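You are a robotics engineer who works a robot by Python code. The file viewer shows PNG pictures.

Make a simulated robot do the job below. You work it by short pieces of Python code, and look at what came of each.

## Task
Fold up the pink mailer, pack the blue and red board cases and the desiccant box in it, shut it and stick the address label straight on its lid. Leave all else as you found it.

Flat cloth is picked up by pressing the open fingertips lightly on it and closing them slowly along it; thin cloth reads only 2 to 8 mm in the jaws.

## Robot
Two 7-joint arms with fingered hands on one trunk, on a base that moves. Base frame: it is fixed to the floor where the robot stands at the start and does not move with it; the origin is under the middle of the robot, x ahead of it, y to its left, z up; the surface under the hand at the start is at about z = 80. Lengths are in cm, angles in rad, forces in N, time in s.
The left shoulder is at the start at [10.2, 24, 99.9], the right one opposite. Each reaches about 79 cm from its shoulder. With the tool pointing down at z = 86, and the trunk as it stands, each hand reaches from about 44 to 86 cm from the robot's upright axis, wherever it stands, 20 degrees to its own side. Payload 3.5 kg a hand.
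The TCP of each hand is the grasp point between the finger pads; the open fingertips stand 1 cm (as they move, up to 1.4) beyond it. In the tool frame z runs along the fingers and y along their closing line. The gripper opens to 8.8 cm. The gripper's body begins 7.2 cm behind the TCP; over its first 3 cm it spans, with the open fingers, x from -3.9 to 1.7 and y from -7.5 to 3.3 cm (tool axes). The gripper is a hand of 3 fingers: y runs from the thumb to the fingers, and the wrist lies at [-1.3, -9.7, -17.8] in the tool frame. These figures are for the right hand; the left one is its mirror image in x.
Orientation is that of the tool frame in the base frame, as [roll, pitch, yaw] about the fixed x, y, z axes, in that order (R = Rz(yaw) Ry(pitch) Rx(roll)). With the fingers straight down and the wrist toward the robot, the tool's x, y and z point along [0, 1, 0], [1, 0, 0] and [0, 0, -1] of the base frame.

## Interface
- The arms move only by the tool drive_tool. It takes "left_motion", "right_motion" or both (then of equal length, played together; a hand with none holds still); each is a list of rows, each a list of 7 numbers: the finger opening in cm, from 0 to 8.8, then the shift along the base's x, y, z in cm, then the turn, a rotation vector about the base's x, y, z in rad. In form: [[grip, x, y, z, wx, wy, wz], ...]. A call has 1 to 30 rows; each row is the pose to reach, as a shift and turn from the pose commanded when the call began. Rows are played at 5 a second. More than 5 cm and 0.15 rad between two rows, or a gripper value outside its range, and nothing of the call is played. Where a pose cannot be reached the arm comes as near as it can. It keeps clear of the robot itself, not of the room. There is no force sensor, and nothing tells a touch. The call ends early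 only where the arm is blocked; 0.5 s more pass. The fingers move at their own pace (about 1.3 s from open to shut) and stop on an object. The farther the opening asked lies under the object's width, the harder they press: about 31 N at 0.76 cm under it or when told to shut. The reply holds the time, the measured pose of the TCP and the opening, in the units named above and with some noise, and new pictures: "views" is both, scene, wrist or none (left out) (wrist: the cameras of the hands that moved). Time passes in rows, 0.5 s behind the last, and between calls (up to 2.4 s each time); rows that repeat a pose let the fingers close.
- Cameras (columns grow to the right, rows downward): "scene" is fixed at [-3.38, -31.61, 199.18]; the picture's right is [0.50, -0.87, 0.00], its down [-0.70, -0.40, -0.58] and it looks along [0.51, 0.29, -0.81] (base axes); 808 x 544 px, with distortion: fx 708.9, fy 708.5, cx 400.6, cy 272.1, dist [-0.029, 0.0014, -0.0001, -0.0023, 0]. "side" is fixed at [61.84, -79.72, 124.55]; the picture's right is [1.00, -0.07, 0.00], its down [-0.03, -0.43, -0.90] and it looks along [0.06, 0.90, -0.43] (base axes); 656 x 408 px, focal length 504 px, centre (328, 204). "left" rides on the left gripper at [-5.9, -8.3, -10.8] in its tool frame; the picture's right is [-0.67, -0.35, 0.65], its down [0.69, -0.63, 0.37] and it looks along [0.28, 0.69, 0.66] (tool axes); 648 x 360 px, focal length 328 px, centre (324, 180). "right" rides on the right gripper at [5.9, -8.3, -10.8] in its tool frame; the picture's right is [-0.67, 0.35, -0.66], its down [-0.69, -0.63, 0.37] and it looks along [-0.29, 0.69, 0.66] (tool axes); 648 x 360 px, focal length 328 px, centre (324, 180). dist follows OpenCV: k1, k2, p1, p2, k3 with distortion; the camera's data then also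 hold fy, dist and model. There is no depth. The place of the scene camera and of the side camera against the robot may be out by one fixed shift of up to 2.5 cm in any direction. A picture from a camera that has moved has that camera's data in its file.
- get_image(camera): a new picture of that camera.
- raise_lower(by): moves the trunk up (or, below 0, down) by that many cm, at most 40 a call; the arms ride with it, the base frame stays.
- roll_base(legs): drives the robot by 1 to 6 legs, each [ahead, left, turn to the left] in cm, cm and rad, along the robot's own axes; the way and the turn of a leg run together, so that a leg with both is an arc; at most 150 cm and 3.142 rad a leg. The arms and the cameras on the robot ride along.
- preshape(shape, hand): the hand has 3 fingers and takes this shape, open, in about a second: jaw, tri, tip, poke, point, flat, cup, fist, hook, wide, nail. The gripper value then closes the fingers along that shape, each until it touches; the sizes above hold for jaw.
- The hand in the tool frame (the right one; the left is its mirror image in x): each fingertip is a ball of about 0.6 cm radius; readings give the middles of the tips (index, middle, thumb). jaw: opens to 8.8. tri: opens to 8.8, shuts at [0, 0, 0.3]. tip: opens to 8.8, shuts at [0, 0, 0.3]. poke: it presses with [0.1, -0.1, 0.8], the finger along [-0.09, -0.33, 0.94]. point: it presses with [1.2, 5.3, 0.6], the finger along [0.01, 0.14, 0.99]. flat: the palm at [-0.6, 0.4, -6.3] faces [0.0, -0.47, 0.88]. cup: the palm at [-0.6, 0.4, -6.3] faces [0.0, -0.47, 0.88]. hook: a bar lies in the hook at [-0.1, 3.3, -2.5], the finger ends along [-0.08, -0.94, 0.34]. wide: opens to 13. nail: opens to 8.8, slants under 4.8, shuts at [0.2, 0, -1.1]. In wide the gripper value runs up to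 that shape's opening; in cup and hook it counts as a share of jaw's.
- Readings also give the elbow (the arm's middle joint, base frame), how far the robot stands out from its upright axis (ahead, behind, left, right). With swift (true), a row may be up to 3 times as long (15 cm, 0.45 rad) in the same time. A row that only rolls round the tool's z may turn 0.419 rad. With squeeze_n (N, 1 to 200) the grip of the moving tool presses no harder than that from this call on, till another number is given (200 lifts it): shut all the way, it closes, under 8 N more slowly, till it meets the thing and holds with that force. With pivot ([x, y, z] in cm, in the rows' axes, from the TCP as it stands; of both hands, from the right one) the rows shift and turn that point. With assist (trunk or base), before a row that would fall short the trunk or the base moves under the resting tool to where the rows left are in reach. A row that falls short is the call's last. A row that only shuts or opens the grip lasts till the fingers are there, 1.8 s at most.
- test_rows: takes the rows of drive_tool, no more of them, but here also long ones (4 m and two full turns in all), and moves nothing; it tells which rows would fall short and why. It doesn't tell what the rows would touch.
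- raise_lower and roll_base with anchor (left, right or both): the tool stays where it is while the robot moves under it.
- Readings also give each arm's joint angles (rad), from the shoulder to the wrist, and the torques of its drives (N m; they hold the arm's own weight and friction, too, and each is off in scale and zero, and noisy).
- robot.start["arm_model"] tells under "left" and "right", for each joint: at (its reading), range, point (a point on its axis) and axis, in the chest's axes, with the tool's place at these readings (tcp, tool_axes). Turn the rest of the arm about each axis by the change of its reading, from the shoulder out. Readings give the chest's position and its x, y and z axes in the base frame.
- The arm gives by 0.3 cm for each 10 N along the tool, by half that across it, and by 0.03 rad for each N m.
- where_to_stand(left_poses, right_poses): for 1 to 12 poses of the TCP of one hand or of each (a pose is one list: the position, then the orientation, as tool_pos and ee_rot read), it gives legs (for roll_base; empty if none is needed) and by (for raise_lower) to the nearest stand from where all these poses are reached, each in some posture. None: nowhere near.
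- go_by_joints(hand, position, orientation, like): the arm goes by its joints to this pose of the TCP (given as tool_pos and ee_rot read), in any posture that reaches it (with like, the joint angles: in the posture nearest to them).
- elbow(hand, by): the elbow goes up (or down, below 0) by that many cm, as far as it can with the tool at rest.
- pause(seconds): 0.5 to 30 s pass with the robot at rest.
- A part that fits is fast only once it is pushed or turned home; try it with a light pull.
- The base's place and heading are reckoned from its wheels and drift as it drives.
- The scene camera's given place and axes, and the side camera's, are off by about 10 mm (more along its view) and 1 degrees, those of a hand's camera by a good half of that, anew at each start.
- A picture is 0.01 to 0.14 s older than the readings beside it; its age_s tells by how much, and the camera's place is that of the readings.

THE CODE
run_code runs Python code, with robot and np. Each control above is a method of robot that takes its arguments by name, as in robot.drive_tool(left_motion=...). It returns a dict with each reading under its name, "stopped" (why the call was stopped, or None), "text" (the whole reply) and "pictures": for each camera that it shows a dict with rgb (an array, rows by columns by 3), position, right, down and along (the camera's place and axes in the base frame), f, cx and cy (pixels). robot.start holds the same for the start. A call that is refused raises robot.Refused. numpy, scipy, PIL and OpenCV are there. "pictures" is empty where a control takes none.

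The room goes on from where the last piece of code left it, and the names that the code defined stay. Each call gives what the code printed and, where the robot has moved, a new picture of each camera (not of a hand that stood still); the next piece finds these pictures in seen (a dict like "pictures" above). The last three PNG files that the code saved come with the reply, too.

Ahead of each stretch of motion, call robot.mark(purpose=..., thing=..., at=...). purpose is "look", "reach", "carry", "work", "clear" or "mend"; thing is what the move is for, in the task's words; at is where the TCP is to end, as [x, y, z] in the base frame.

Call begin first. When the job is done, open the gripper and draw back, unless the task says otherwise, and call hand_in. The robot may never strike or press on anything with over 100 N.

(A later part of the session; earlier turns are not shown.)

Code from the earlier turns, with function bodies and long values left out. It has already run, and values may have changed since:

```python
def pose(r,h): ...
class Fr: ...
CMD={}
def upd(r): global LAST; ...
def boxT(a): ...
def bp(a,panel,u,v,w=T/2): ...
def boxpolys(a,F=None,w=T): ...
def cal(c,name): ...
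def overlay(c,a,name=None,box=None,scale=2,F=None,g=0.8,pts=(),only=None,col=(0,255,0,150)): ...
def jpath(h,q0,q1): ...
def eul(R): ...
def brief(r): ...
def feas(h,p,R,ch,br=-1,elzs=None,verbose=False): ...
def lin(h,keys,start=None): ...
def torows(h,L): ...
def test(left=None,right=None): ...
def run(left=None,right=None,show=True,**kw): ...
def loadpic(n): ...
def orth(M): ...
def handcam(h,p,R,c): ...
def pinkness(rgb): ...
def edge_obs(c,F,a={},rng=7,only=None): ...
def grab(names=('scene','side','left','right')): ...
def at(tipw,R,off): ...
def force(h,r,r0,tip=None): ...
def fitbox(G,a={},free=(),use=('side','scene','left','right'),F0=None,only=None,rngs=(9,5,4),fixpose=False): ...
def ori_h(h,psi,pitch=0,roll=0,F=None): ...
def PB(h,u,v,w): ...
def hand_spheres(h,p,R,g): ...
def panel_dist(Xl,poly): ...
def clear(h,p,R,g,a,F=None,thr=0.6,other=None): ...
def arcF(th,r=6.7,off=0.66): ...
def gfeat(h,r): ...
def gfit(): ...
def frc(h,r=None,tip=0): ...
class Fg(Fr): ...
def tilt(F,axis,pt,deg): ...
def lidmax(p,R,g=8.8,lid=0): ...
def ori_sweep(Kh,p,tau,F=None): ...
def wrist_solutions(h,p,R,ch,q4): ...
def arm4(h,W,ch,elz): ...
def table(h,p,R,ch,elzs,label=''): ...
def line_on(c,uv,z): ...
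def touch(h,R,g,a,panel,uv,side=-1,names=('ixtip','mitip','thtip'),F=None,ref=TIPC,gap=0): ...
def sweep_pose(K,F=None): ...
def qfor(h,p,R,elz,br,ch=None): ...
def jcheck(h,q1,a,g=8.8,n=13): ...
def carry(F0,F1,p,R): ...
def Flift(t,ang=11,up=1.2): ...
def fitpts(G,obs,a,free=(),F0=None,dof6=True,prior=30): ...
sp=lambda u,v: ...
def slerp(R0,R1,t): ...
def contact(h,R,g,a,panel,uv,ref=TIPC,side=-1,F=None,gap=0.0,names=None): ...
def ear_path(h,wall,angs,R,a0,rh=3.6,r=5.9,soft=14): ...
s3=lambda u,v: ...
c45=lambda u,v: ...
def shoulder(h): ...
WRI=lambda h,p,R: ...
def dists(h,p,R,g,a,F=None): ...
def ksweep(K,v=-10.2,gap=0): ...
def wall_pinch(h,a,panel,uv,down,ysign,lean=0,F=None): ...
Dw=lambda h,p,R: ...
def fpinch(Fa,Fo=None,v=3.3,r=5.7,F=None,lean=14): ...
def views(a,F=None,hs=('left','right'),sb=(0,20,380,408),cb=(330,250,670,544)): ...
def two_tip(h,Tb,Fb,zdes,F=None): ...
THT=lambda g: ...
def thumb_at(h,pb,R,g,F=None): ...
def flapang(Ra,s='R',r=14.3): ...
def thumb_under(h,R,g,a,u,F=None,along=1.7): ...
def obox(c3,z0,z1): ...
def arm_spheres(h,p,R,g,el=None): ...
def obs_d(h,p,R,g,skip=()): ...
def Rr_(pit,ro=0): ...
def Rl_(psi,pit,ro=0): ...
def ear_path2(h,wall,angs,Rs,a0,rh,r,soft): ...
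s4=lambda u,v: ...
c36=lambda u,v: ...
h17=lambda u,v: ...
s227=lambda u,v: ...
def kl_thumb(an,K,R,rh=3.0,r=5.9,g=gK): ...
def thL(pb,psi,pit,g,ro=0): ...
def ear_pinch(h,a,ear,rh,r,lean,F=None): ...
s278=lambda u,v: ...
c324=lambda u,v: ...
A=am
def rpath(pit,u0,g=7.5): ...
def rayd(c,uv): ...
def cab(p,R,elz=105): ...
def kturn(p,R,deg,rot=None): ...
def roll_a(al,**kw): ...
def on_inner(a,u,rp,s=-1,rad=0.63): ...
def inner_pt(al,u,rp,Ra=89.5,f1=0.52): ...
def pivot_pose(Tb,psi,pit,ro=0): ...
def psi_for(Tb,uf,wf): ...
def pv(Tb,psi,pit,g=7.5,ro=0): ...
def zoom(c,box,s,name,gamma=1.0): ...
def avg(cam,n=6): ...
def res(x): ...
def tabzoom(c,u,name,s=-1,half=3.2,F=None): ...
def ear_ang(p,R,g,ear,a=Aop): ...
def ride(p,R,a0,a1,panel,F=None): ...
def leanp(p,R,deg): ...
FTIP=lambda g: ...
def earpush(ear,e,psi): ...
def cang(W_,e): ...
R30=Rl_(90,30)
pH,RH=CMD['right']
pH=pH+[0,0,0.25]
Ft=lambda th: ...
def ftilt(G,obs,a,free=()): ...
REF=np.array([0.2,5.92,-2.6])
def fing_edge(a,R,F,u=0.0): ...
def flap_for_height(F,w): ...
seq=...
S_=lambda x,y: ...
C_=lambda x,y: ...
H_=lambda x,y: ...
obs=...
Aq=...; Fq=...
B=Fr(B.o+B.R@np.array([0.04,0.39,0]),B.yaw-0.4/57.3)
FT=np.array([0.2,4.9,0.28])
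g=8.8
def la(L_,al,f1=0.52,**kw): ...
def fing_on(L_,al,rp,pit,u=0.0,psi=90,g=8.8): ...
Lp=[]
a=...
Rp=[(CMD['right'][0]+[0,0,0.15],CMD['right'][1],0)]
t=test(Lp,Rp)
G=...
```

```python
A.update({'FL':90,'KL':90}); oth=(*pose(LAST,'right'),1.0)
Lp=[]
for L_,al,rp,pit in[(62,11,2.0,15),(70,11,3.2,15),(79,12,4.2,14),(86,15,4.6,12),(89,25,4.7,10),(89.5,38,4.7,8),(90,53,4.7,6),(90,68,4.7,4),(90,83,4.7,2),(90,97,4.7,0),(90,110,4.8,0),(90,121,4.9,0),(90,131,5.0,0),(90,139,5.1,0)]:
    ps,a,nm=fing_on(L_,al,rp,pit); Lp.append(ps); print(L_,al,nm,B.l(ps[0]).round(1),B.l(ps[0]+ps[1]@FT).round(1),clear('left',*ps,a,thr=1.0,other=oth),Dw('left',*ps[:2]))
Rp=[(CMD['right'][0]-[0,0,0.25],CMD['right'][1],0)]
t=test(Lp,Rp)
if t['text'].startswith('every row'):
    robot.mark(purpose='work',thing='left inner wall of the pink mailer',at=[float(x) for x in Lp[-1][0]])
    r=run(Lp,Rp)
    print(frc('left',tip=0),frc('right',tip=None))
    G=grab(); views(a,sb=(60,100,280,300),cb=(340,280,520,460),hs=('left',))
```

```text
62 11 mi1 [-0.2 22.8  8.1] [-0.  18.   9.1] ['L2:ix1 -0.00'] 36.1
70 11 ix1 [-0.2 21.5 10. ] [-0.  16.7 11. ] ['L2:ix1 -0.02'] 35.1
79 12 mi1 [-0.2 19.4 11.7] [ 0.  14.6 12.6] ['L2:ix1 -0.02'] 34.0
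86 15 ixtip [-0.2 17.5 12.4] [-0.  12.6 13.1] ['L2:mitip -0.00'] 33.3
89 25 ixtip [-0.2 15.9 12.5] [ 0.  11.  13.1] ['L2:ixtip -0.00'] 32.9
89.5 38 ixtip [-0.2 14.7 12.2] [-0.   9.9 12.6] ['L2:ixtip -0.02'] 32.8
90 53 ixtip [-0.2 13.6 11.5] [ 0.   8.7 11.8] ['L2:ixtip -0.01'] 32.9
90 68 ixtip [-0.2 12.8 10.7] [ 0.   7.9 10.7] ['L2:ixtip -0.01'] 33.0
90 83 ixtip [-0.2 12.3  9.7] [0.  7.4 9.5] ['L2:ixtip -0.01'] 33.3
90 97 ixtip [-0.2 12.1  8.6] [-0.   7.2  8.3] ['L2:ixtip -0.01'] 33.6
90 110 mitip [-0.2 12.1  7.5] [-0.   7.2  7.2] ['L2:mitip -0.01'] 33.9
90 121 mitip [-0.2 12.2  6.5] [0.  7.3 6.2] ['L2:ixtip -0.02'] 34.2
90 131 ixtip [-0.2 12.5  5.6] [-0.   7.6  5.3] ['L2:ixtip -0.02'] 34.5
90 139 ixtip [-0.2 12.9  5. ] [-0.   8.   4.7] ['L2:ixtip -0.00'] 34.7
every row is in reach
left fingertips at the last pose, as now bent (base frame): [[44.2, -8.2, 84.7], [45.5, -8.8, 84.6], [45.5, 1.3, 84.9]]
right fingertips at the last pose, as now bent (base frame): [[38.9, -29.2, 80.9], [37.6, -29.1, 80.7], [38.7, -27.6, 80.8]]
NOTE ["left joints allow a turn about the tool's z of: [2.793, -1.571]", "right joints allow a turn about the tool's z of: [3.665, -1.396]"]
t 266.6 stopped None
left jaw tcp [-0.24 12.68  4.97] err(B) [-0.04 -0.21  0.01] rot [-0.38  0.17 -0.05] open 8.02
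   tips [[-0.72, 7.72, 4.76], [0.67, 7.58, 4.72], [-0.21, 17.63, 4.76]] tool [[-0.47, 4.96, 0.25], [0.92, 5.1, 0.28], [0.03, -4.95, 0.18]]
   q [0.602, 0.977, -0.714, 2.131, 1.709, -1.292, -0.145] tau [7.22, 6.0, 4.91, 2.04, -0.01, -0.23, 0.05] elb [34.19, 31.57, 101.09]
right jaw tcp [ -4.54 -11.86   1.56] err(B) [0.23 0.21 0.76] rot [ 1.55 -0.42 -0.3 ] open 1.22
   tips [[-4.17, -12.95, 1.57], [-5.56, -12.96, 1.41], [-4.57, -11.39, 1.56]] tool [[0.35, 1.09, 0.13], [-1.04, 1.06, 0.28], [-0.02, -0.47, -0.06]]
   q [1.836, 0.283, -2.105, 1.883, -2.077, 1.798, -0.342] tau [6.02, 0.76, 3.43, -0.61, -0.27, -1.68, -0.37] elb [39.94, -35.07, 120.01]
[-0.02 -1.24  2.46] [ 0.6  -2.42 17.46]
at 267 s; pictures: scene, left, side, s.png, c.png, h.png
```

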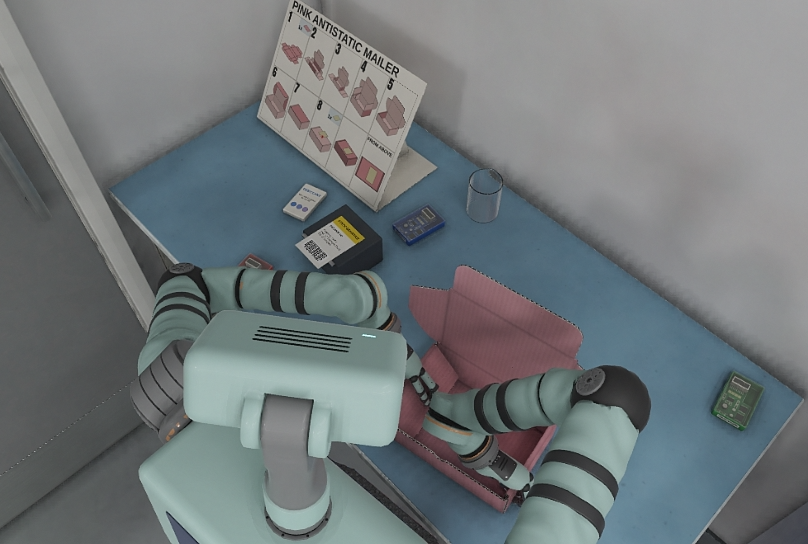

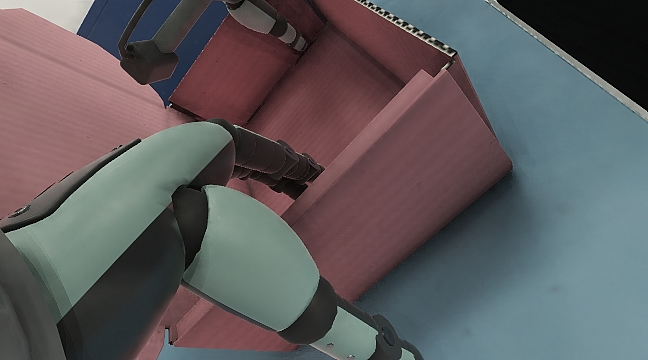

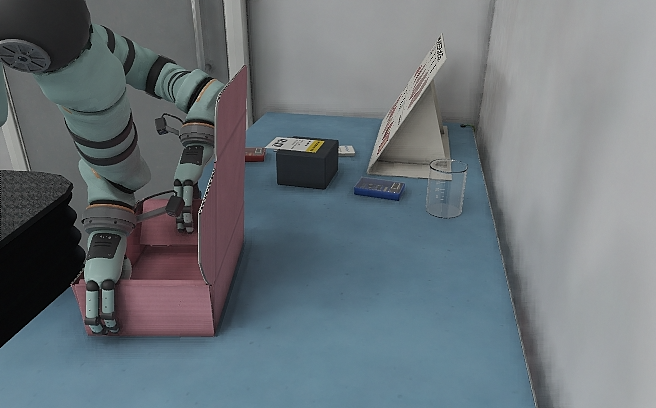

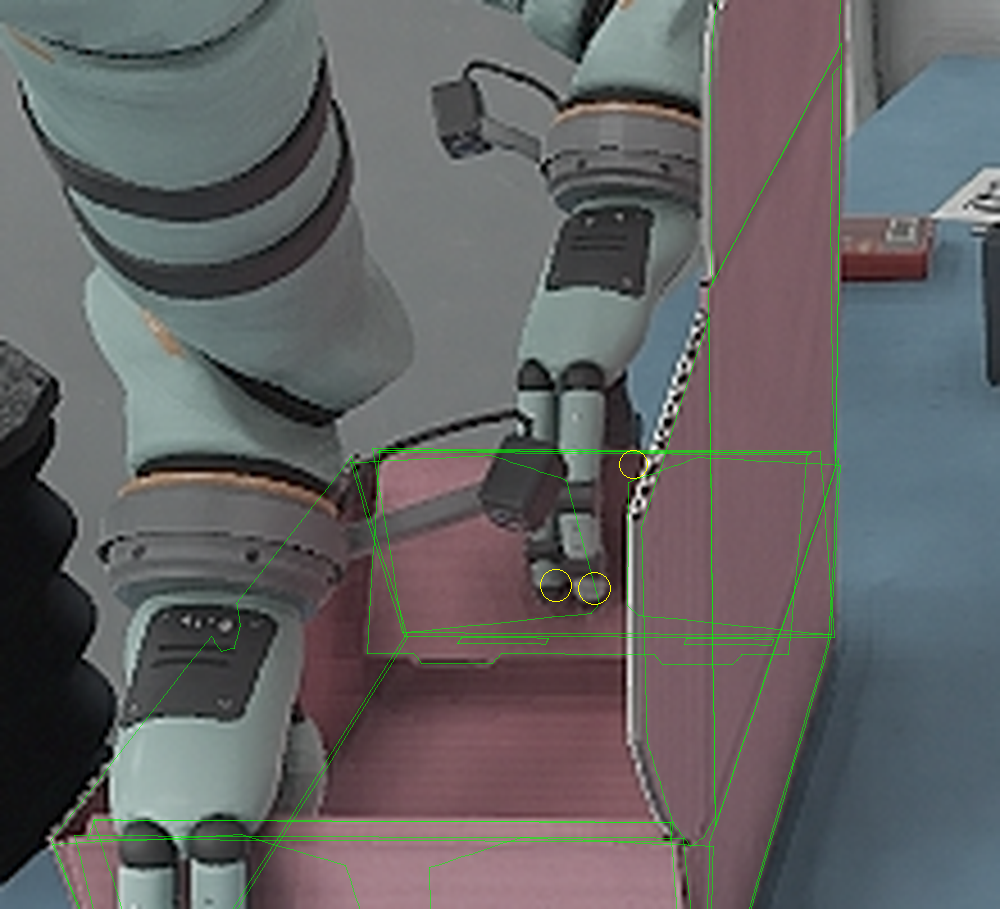

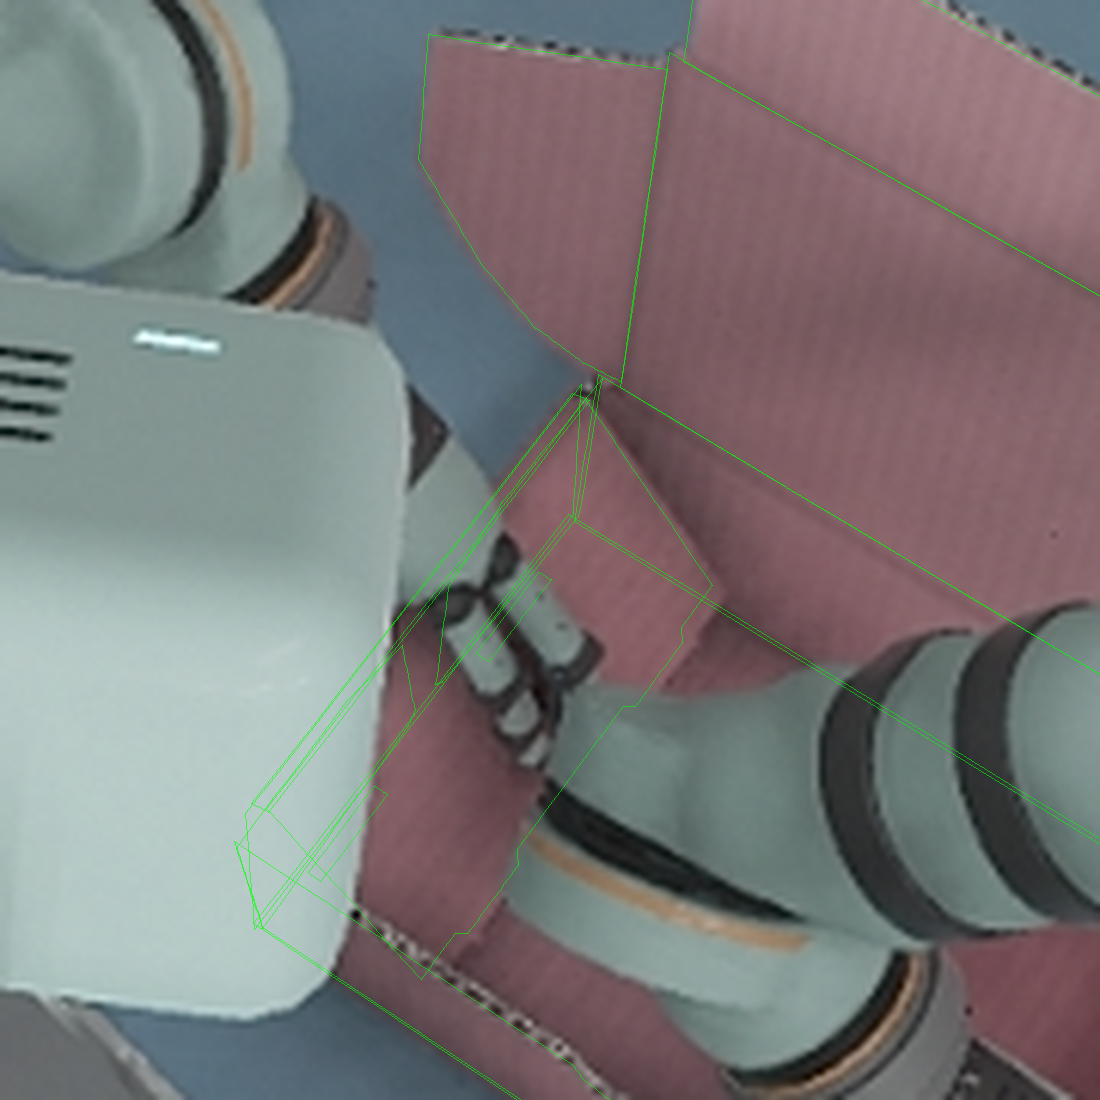

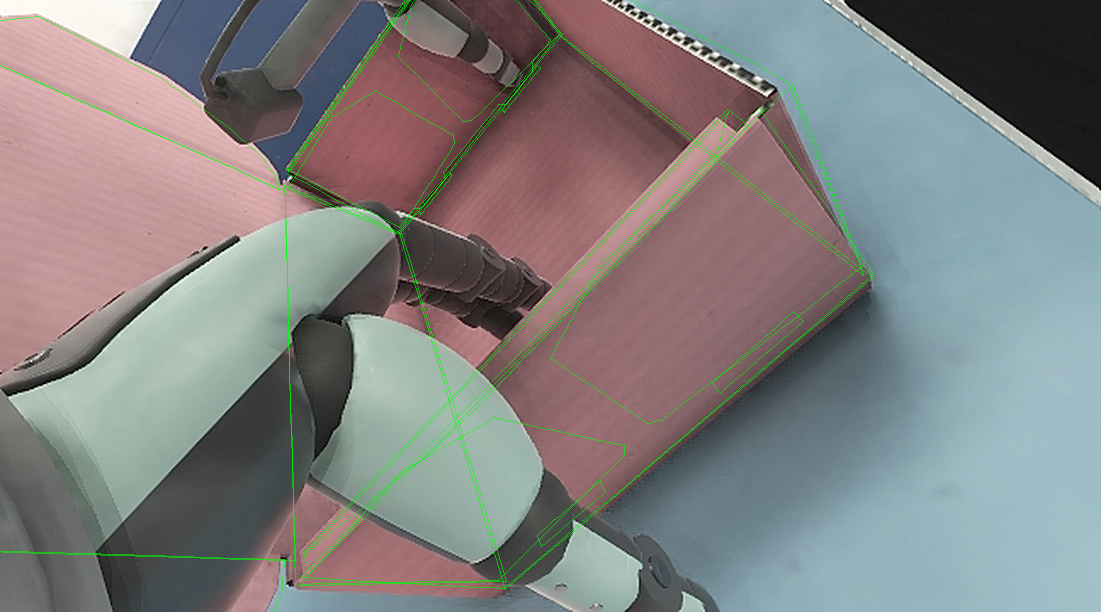

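```python
Lp=[(B.w([-0.2,v,w]),Rl_(90,pit),g_) for v,w,pit,g_ in[(12.3,4.8,1,7.6),(11.7,4.55,2,6.4),(11.2,4.3,3,5.2),(11.1,4.0,4,4.3),(11.1,3.7,5,3.5),(11.1,3.45,6,2.7),(11.1,3.2,7,2.7),(11.1,2.95,8,2.7)]]
robot.mark(purpose='work',thing='left inner wall of the pink mailer',at=[float(x) for x in Lp[-1][0]])
r=run(Lp,None)
print(frc('left',tip=None),frc('right',tip=None))
G=grab(); views(la(90,160),sb=(60,100,280,300),cb=(340,280,520,460),hs=('left',))
```

```text
NOTE ["left joints allow a turn about the tool's z of: [2.793, -1.571]"]
t 268.9 stopped None
left jaw tcp [-0.26 11.13  2.94] err(B) [-0.06  0.03 -0.01] rot [-0.28  0.17 -0.11] open 7.72
   tips [[-0.72, 6.81, 3.24], [0.53, 6.65, 3.28], [-0.21, 14.46, 2.0]] tool [[-0.45, 4.31, 0.33], [0.8, 4.48, 0.31], [0.05, -3.44, 0.45]]
   q [0.487, 0.895, -0.66, 2.056, 1.709, -1.189, -0.34] tau [6.99, 5.46, 5.23, 2.77, 0.14, 0.08, 0.01] elb [31.89, 31.09, 98.13]
right jaw tcp [ -4.54 -11.85   1.56] err(B) [0.23 0.22 0.76] rot [ 1.55 -0.31 -0.24] open 1.22
   tips [[-4.17, -12.94, 1.57], [-5.56, -12.95, 1.41], [-4.57, -11.38, 1.56]] tool [[0.35, 1.09, 0.13], [-1.04, 1.06, 0.28], [-0.02, -0.47, -0.06]]
   q [1.831, 0.279, -2.107, 1.878, -2.077, 1.796, -0.342] tau [6.22, 1.21, 3.84, -0.47, -0.26, -1.77, -0.37] elb [39.94, -35.07, 120.01]
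[-0.17 -0.11  0.99] [ 0.71 -3.18 17.03]
at 269 s; pictures: scene, left, side, s.png, c.png, h.png
```

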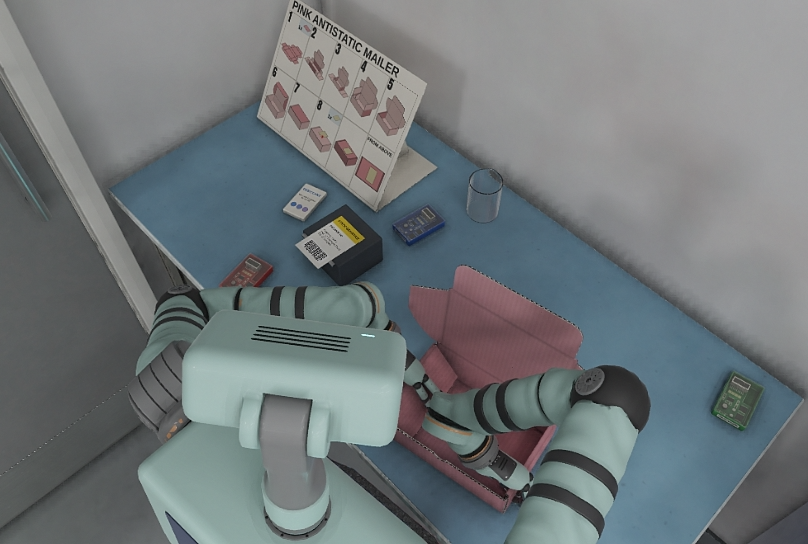

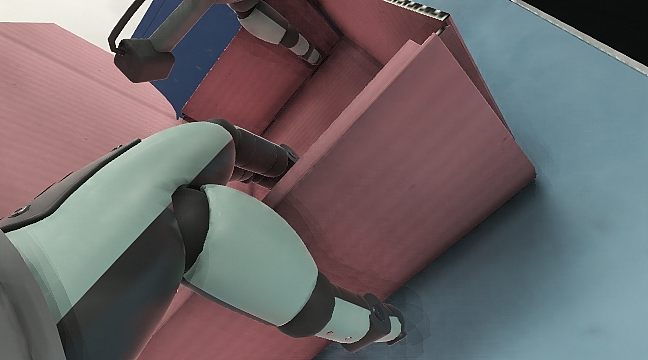

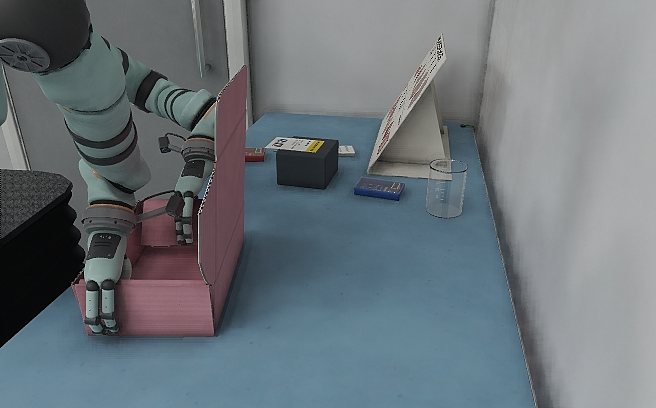

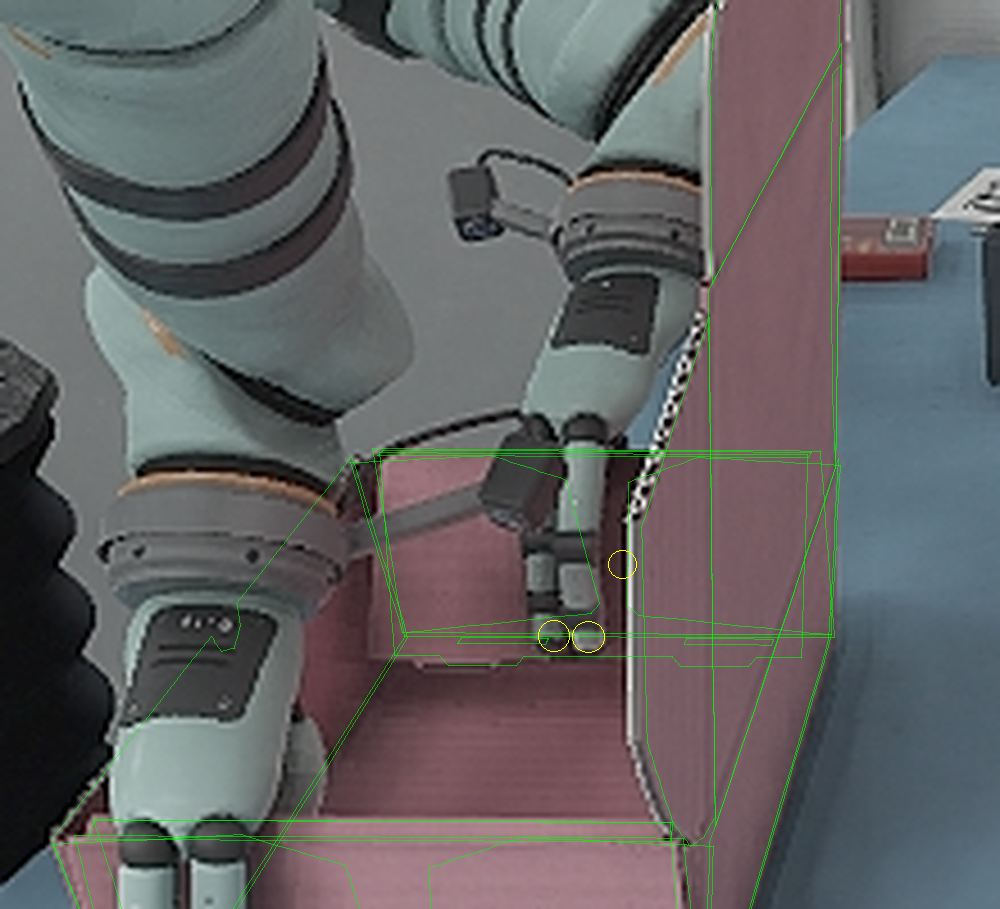

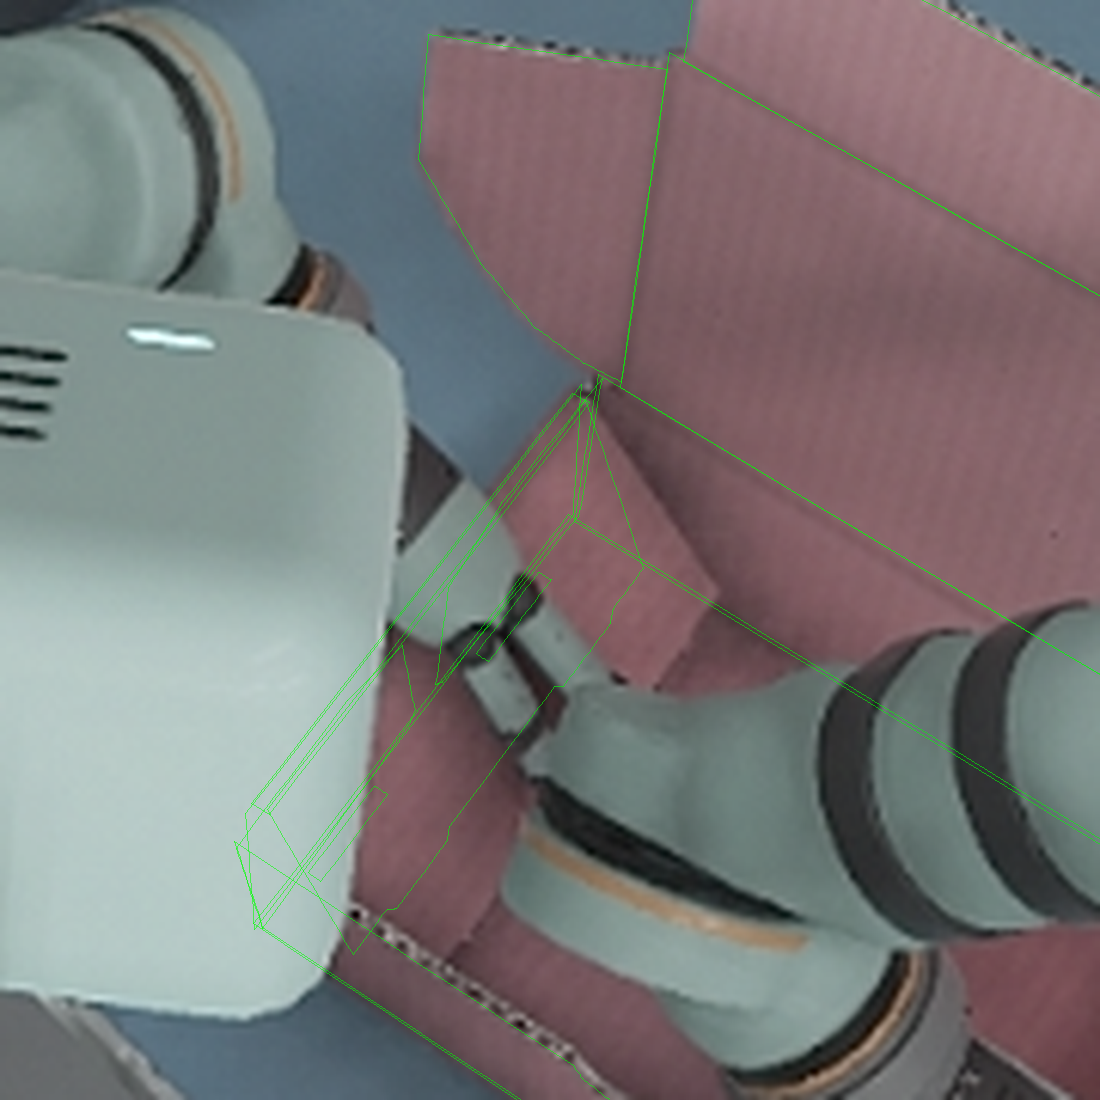

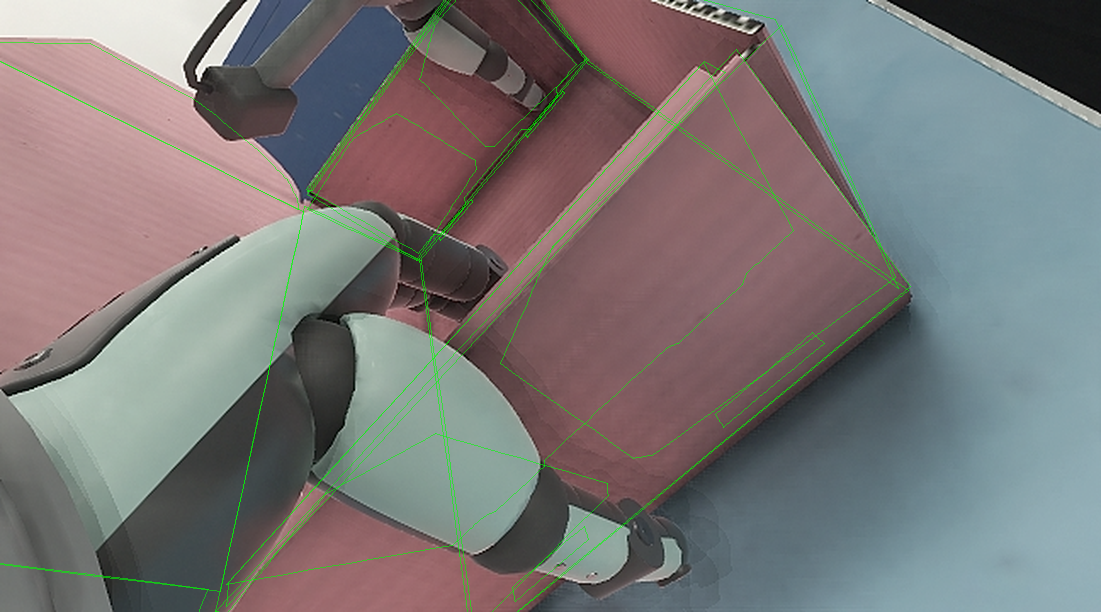

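```python
Lp=lin('left',[(4,B.w([-0.2,10.75,4.0]),Rl_(90,7),2.7),(4,None,None,2.7),(5,B.w([-0.2,11.05,3.8]),None,2.7)])
r=run(Lp,None)
print(frc('left',tip=None),frc('right',tip=None))
G=grab(); views(la(90,158),sb=(60,100,280,300),cb=(340,280,520,460),hs=('left',))
```

```text
NOTE ["left joints allow a turn about the tool's z of: [2.793, -1.571]"]
t 274.0 stopped None
left jaw tcp [-0.16 10.9   3.79] err(B) [ 0.04 -0.15 -0.01] rot [-0.31  0.23 -0.05] open 7.62
   tips [[-0.7, 6.45, 3.9], [0.63, 6.42, 4.05], [-0.11, 14.26, 2.91]] tool [[-0.53, 4.43, 0.46], [0.8, 4.48, 0.31], [0.05, -3.44, 0.45]]
   q [0.518, 0.908, -0.668, 2.075, 1.71, -1.208, -0.288] tau [7.03, 6.31, 5.62, 3.03, 0.15, 0.1, -0.04] elb [32.49, 30.71, 98.72]
right jaw tcp [ -4.54 -11.84   1.56] err(B) [0.22 0.23 0.76] rot [ 1.55 -0.31 -0.24] open 1.22
   tips [[-4.18, -12.93, 1.57], [-5.56, -12.94, 1.41], [-4.57, -11.37, 1.56]] tool [[0.35, 1.09, 0.13], [-1.04, 1.06, 0.28], [-0.02, -0.47, -0.06]]
   q [1.831, 0.279, -2.107, 1.878, -2.077, 1.796, -0.342] tau [6.18, 1.65, 3.75, -0.27, -0.22, -1.68, -0.33] elb [39.71, -35.06, 119.82]
[-0.22 -1.32 -0.4 ] [ 0.68 -2.65 16.68]
at 274 s; pictures: scene, left, side, s.png, c.png, h.png
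```

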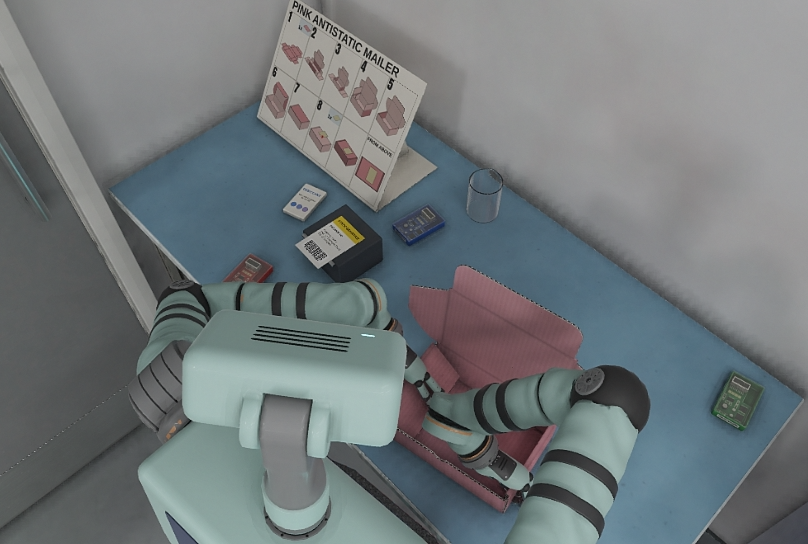

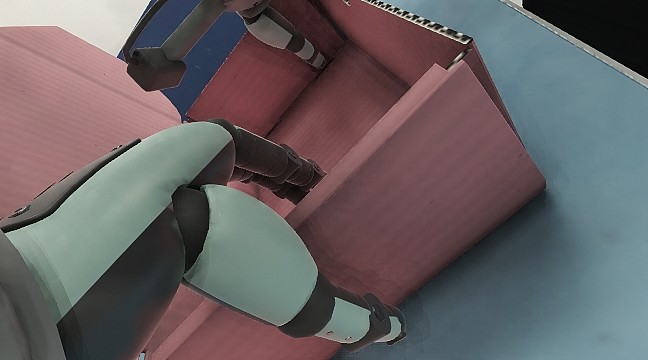

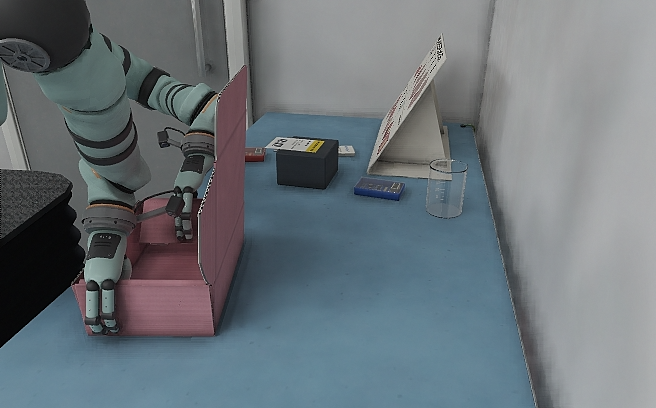

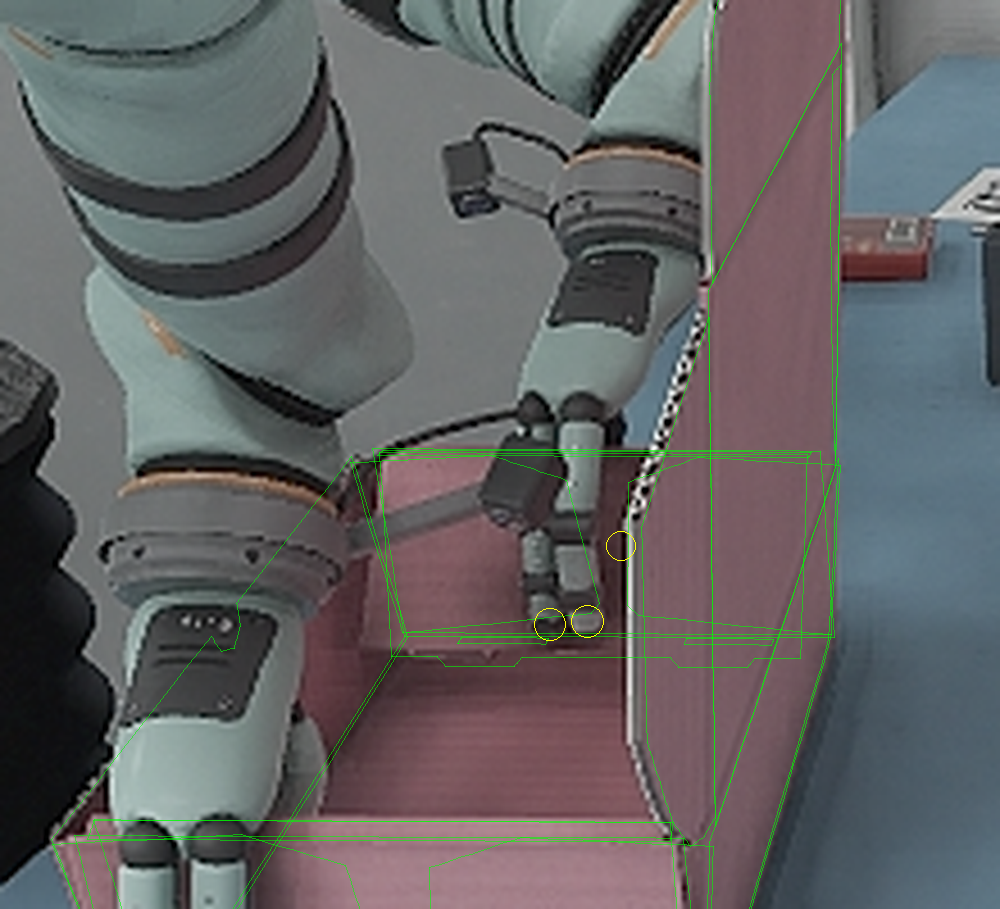

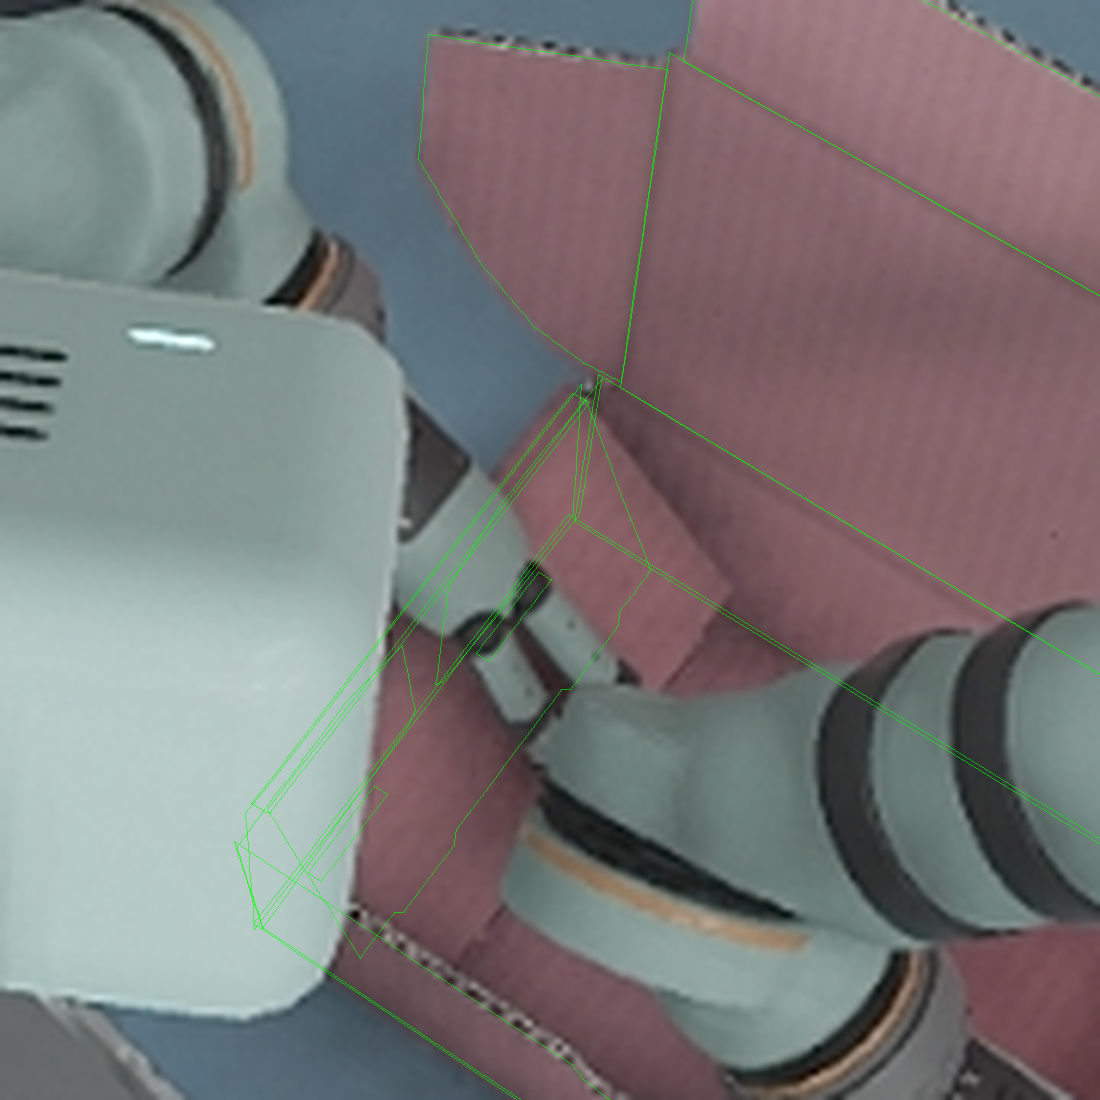

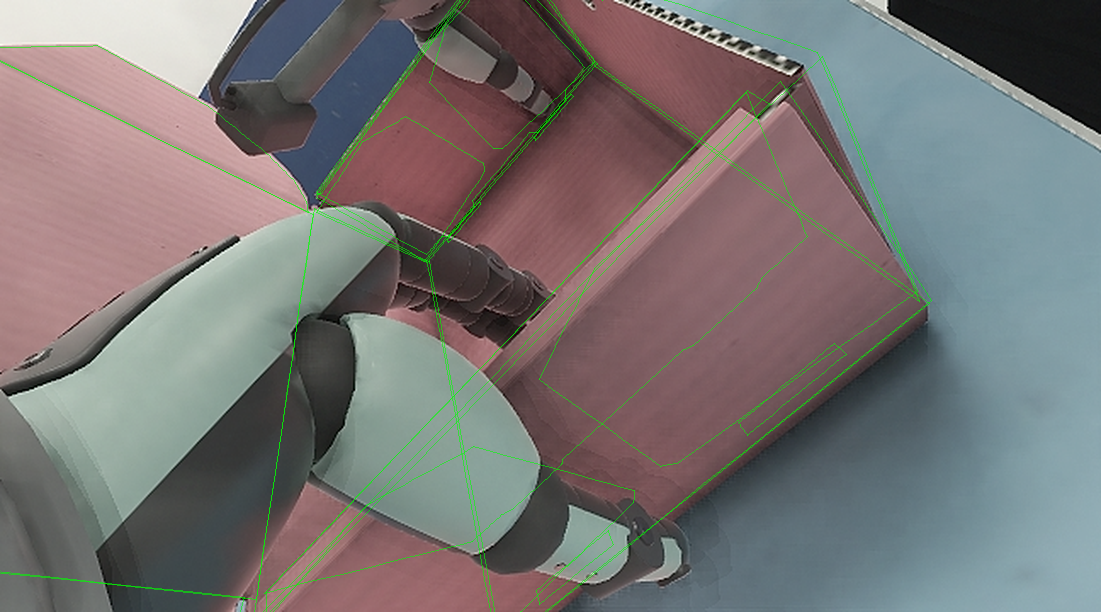

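```python
Lp=lin('left',[(3,B.w([-0.2,9.75,5.4]),Rl_(90,7),2.7),(2,None,None,2.7),(9,B.w([-0.2,10.95,4.0]),None,2.7)])
r=run(Lp,None)
print(frc('left',tip=None),frc('right',tip=None))
G=grab(); views(la(90,158),sb=(60,100,280,300),cb=(340,280,520,460),hs=('left',))
```

```text
NOTE ["left joints allow a turn about the tool's z of: [2.793, -1.571]"]
t 279.4 stopped None
left jaw tcp [-0.3  10.9   3.76] err(B) [-0.1  -0.05 -0.24] rot [-0.31  0.23 -0.05] open 7.44
   tips [[-0.82, 6.56, 3.89], [0.63, 6.52, 3.91], [-0.4, 14.26, 2.98]] tool [[-0.51, 4.32, 0.43], [0.94, 4.36, 0.41], [-0.1, -3.43, 0.35]]
   q [0.524, 0.911, -0.674, 2.08, 1.707, -1.204, -0.281] tau [6.78, 6.48, 5.05, 2.79, 0.12, 0.01, -0.02] elb [32.87, 30.99, 98.85]
right jaw tcp [ -4.54 -11.83   1.56] err(B) [0.22 0.24 0.76] rot [ 1.38 -0.37 -0.24] open 1.22
   tips [[-4.18, -12.92, 1.58], [-5.57, -12.93, 1.42], [-4.57, -11.36, 1.56]] tool [[0.35, 1.09, 0.13], [-1.04, 1.06, 0.28], [-0.02, -0.47, -0.06]]
   q [1.831, 0.278, -2.107, 1.878, -2.077, 1.796, -0.342] tau [6.1, 1.31, 3.23, -0.67, -0.24, -1.64, -0.35] elb [39.71, -35.06, 119.82]
[ 0.08 -1.16  0.79] [ 0.48 -1.86 17.52]
at 280 s; pictures: scene, left, side, s.png, c.png, h.png
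```

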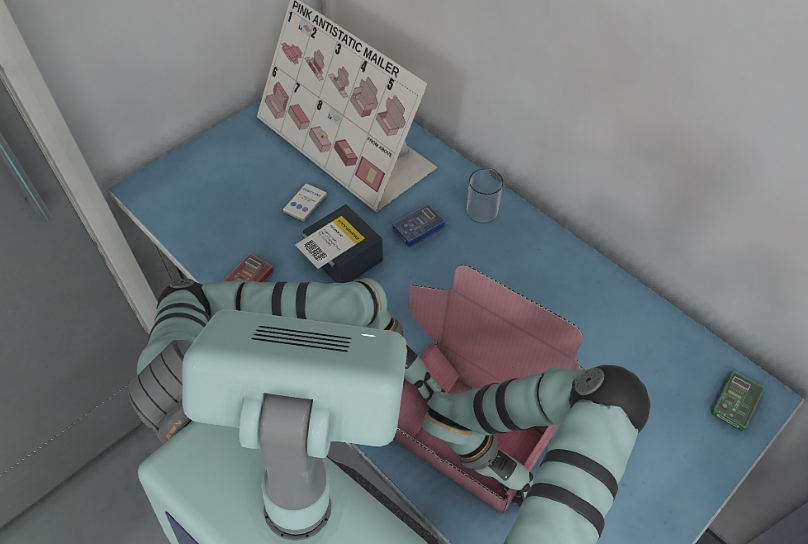

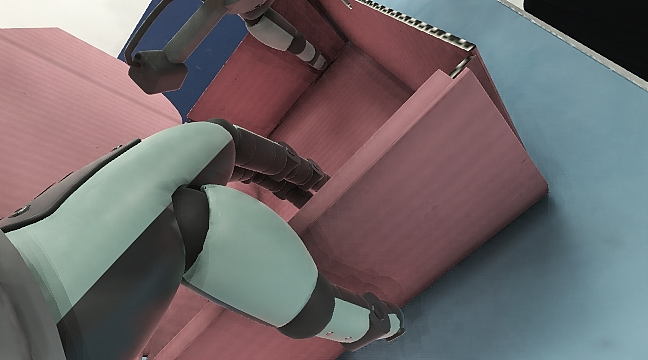

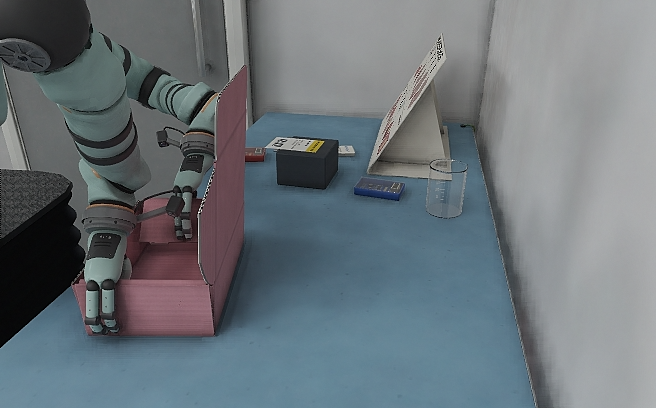

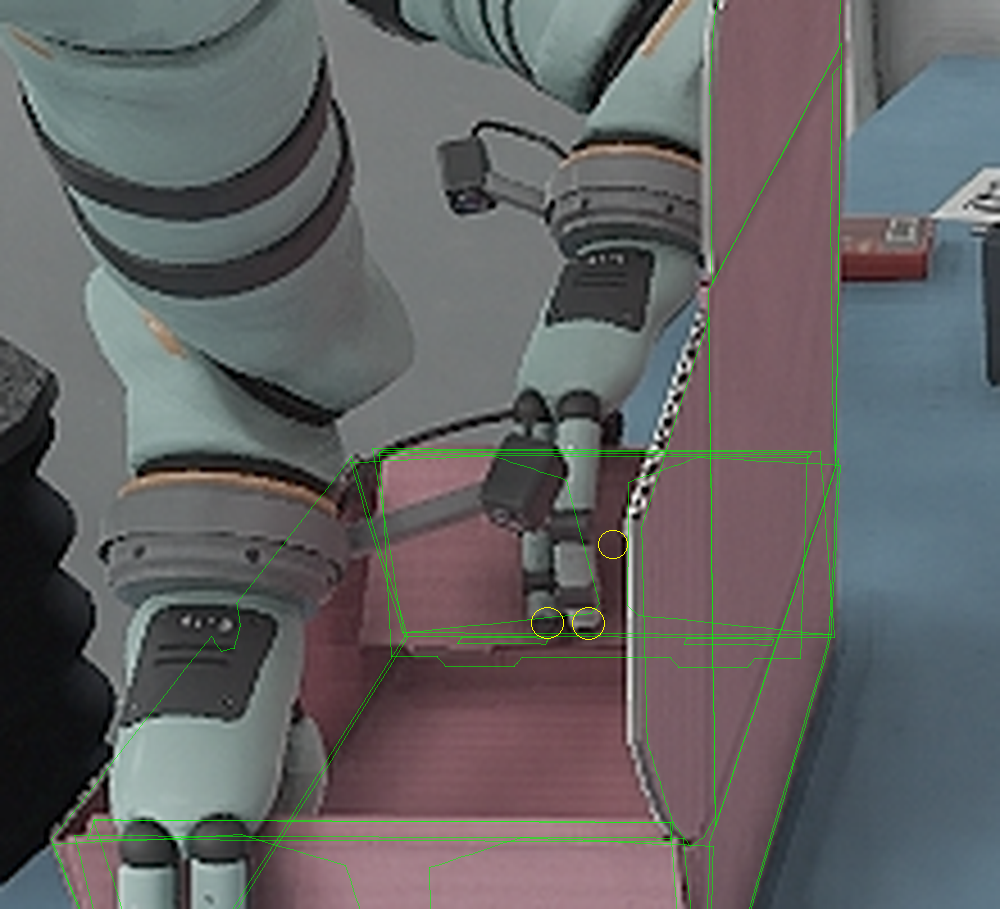

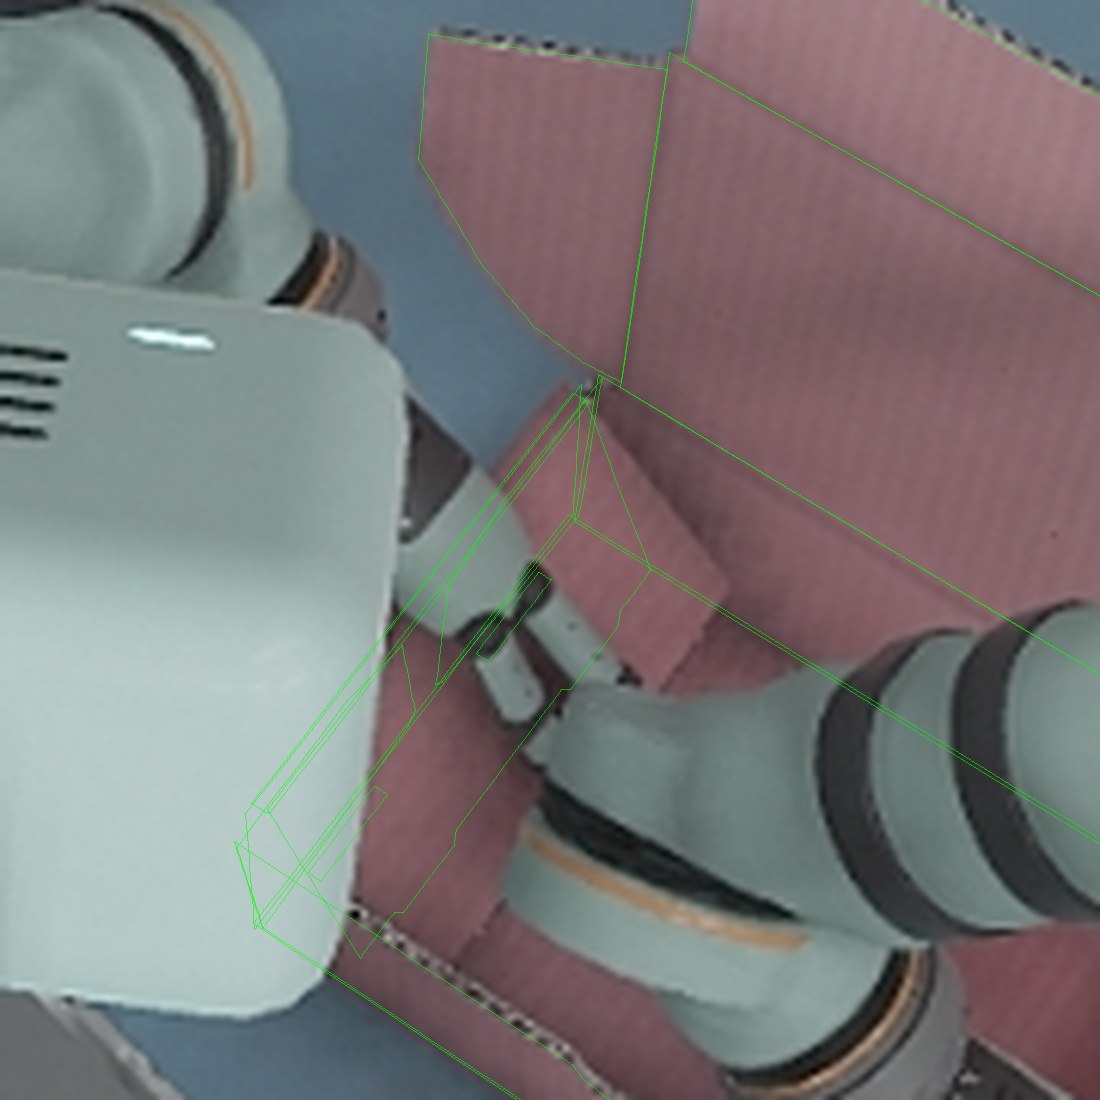

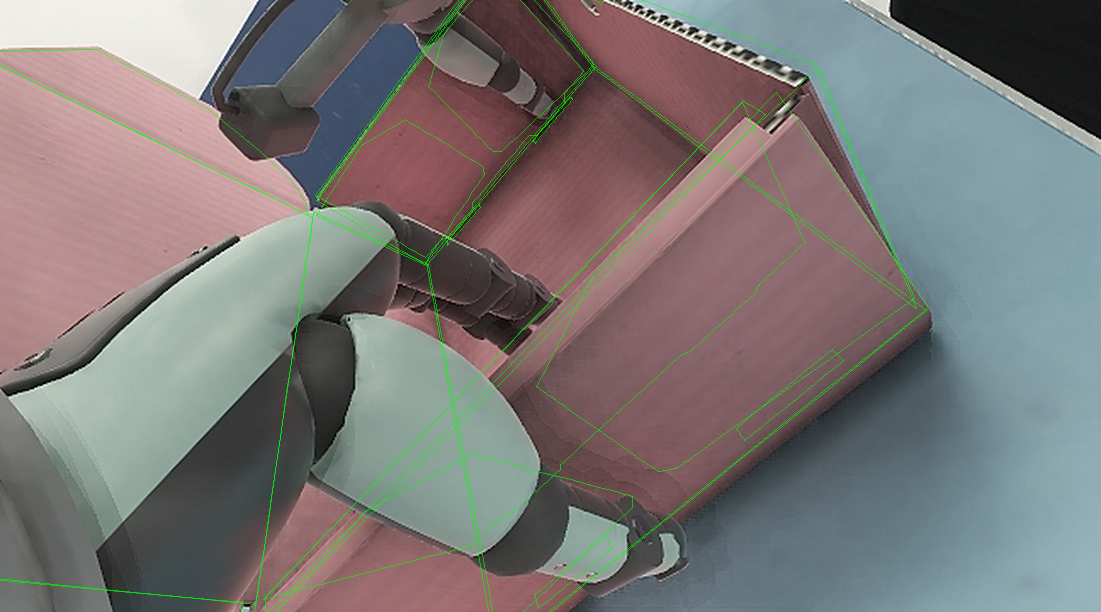

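```python
import inspect
brief(LAST)
G=grab()
a=la(85,132); views(a)
```

```text
t 279.4 stopped None
left jaw tcp [-0.3  10.9   3.76] err(B) [-0.1  -0.05 -0.24] rot [-0.31  0.23 -0.05] open 7.44
   tips [[-0.82, 6.56, 3.89], [0.63, 6.52, 3.91], [-0.4, 14.26, 2.98]] tool [[-0.51, 4.32, 0.43], [0.94, 4.36, 0.41], [-0.1, -3.43, 0.35]]
   q [0.524, 0.911, -0.674, 2.08, 1.707, -1.204, -0.281] tau [6.78, 6.48, 5.05, 2.79, 0.12, 0.01, -0.02] elb [32.87, 30.99, 98.85]
right jaw tcp [ -4.54 -11.83   1.56] err(B) [0.22 0.24 0.76] rot [ 1.38 -0.37 -0.24] open 1.22
   tips [[-4.18, -12.92, 1.58], [-5.57, -12.93, 1.42], [-4.57, -11.36, 1.56]] tool [[0.35, 1.09, 0.13], [-1.04, 1.06, 0.28], [-0.02, -0.47, -0.06]]
   q [1.831, 0.278, -2.107, 1.878, -2.077, 1.796, -0.342] tau [6.1, 1.31, 3.23, -0.67, -0.24, -1.64, -0.35] elb [39.71, -35.06, 119.82]
at 282 s; pictures: s.png, c.png, h.png
```

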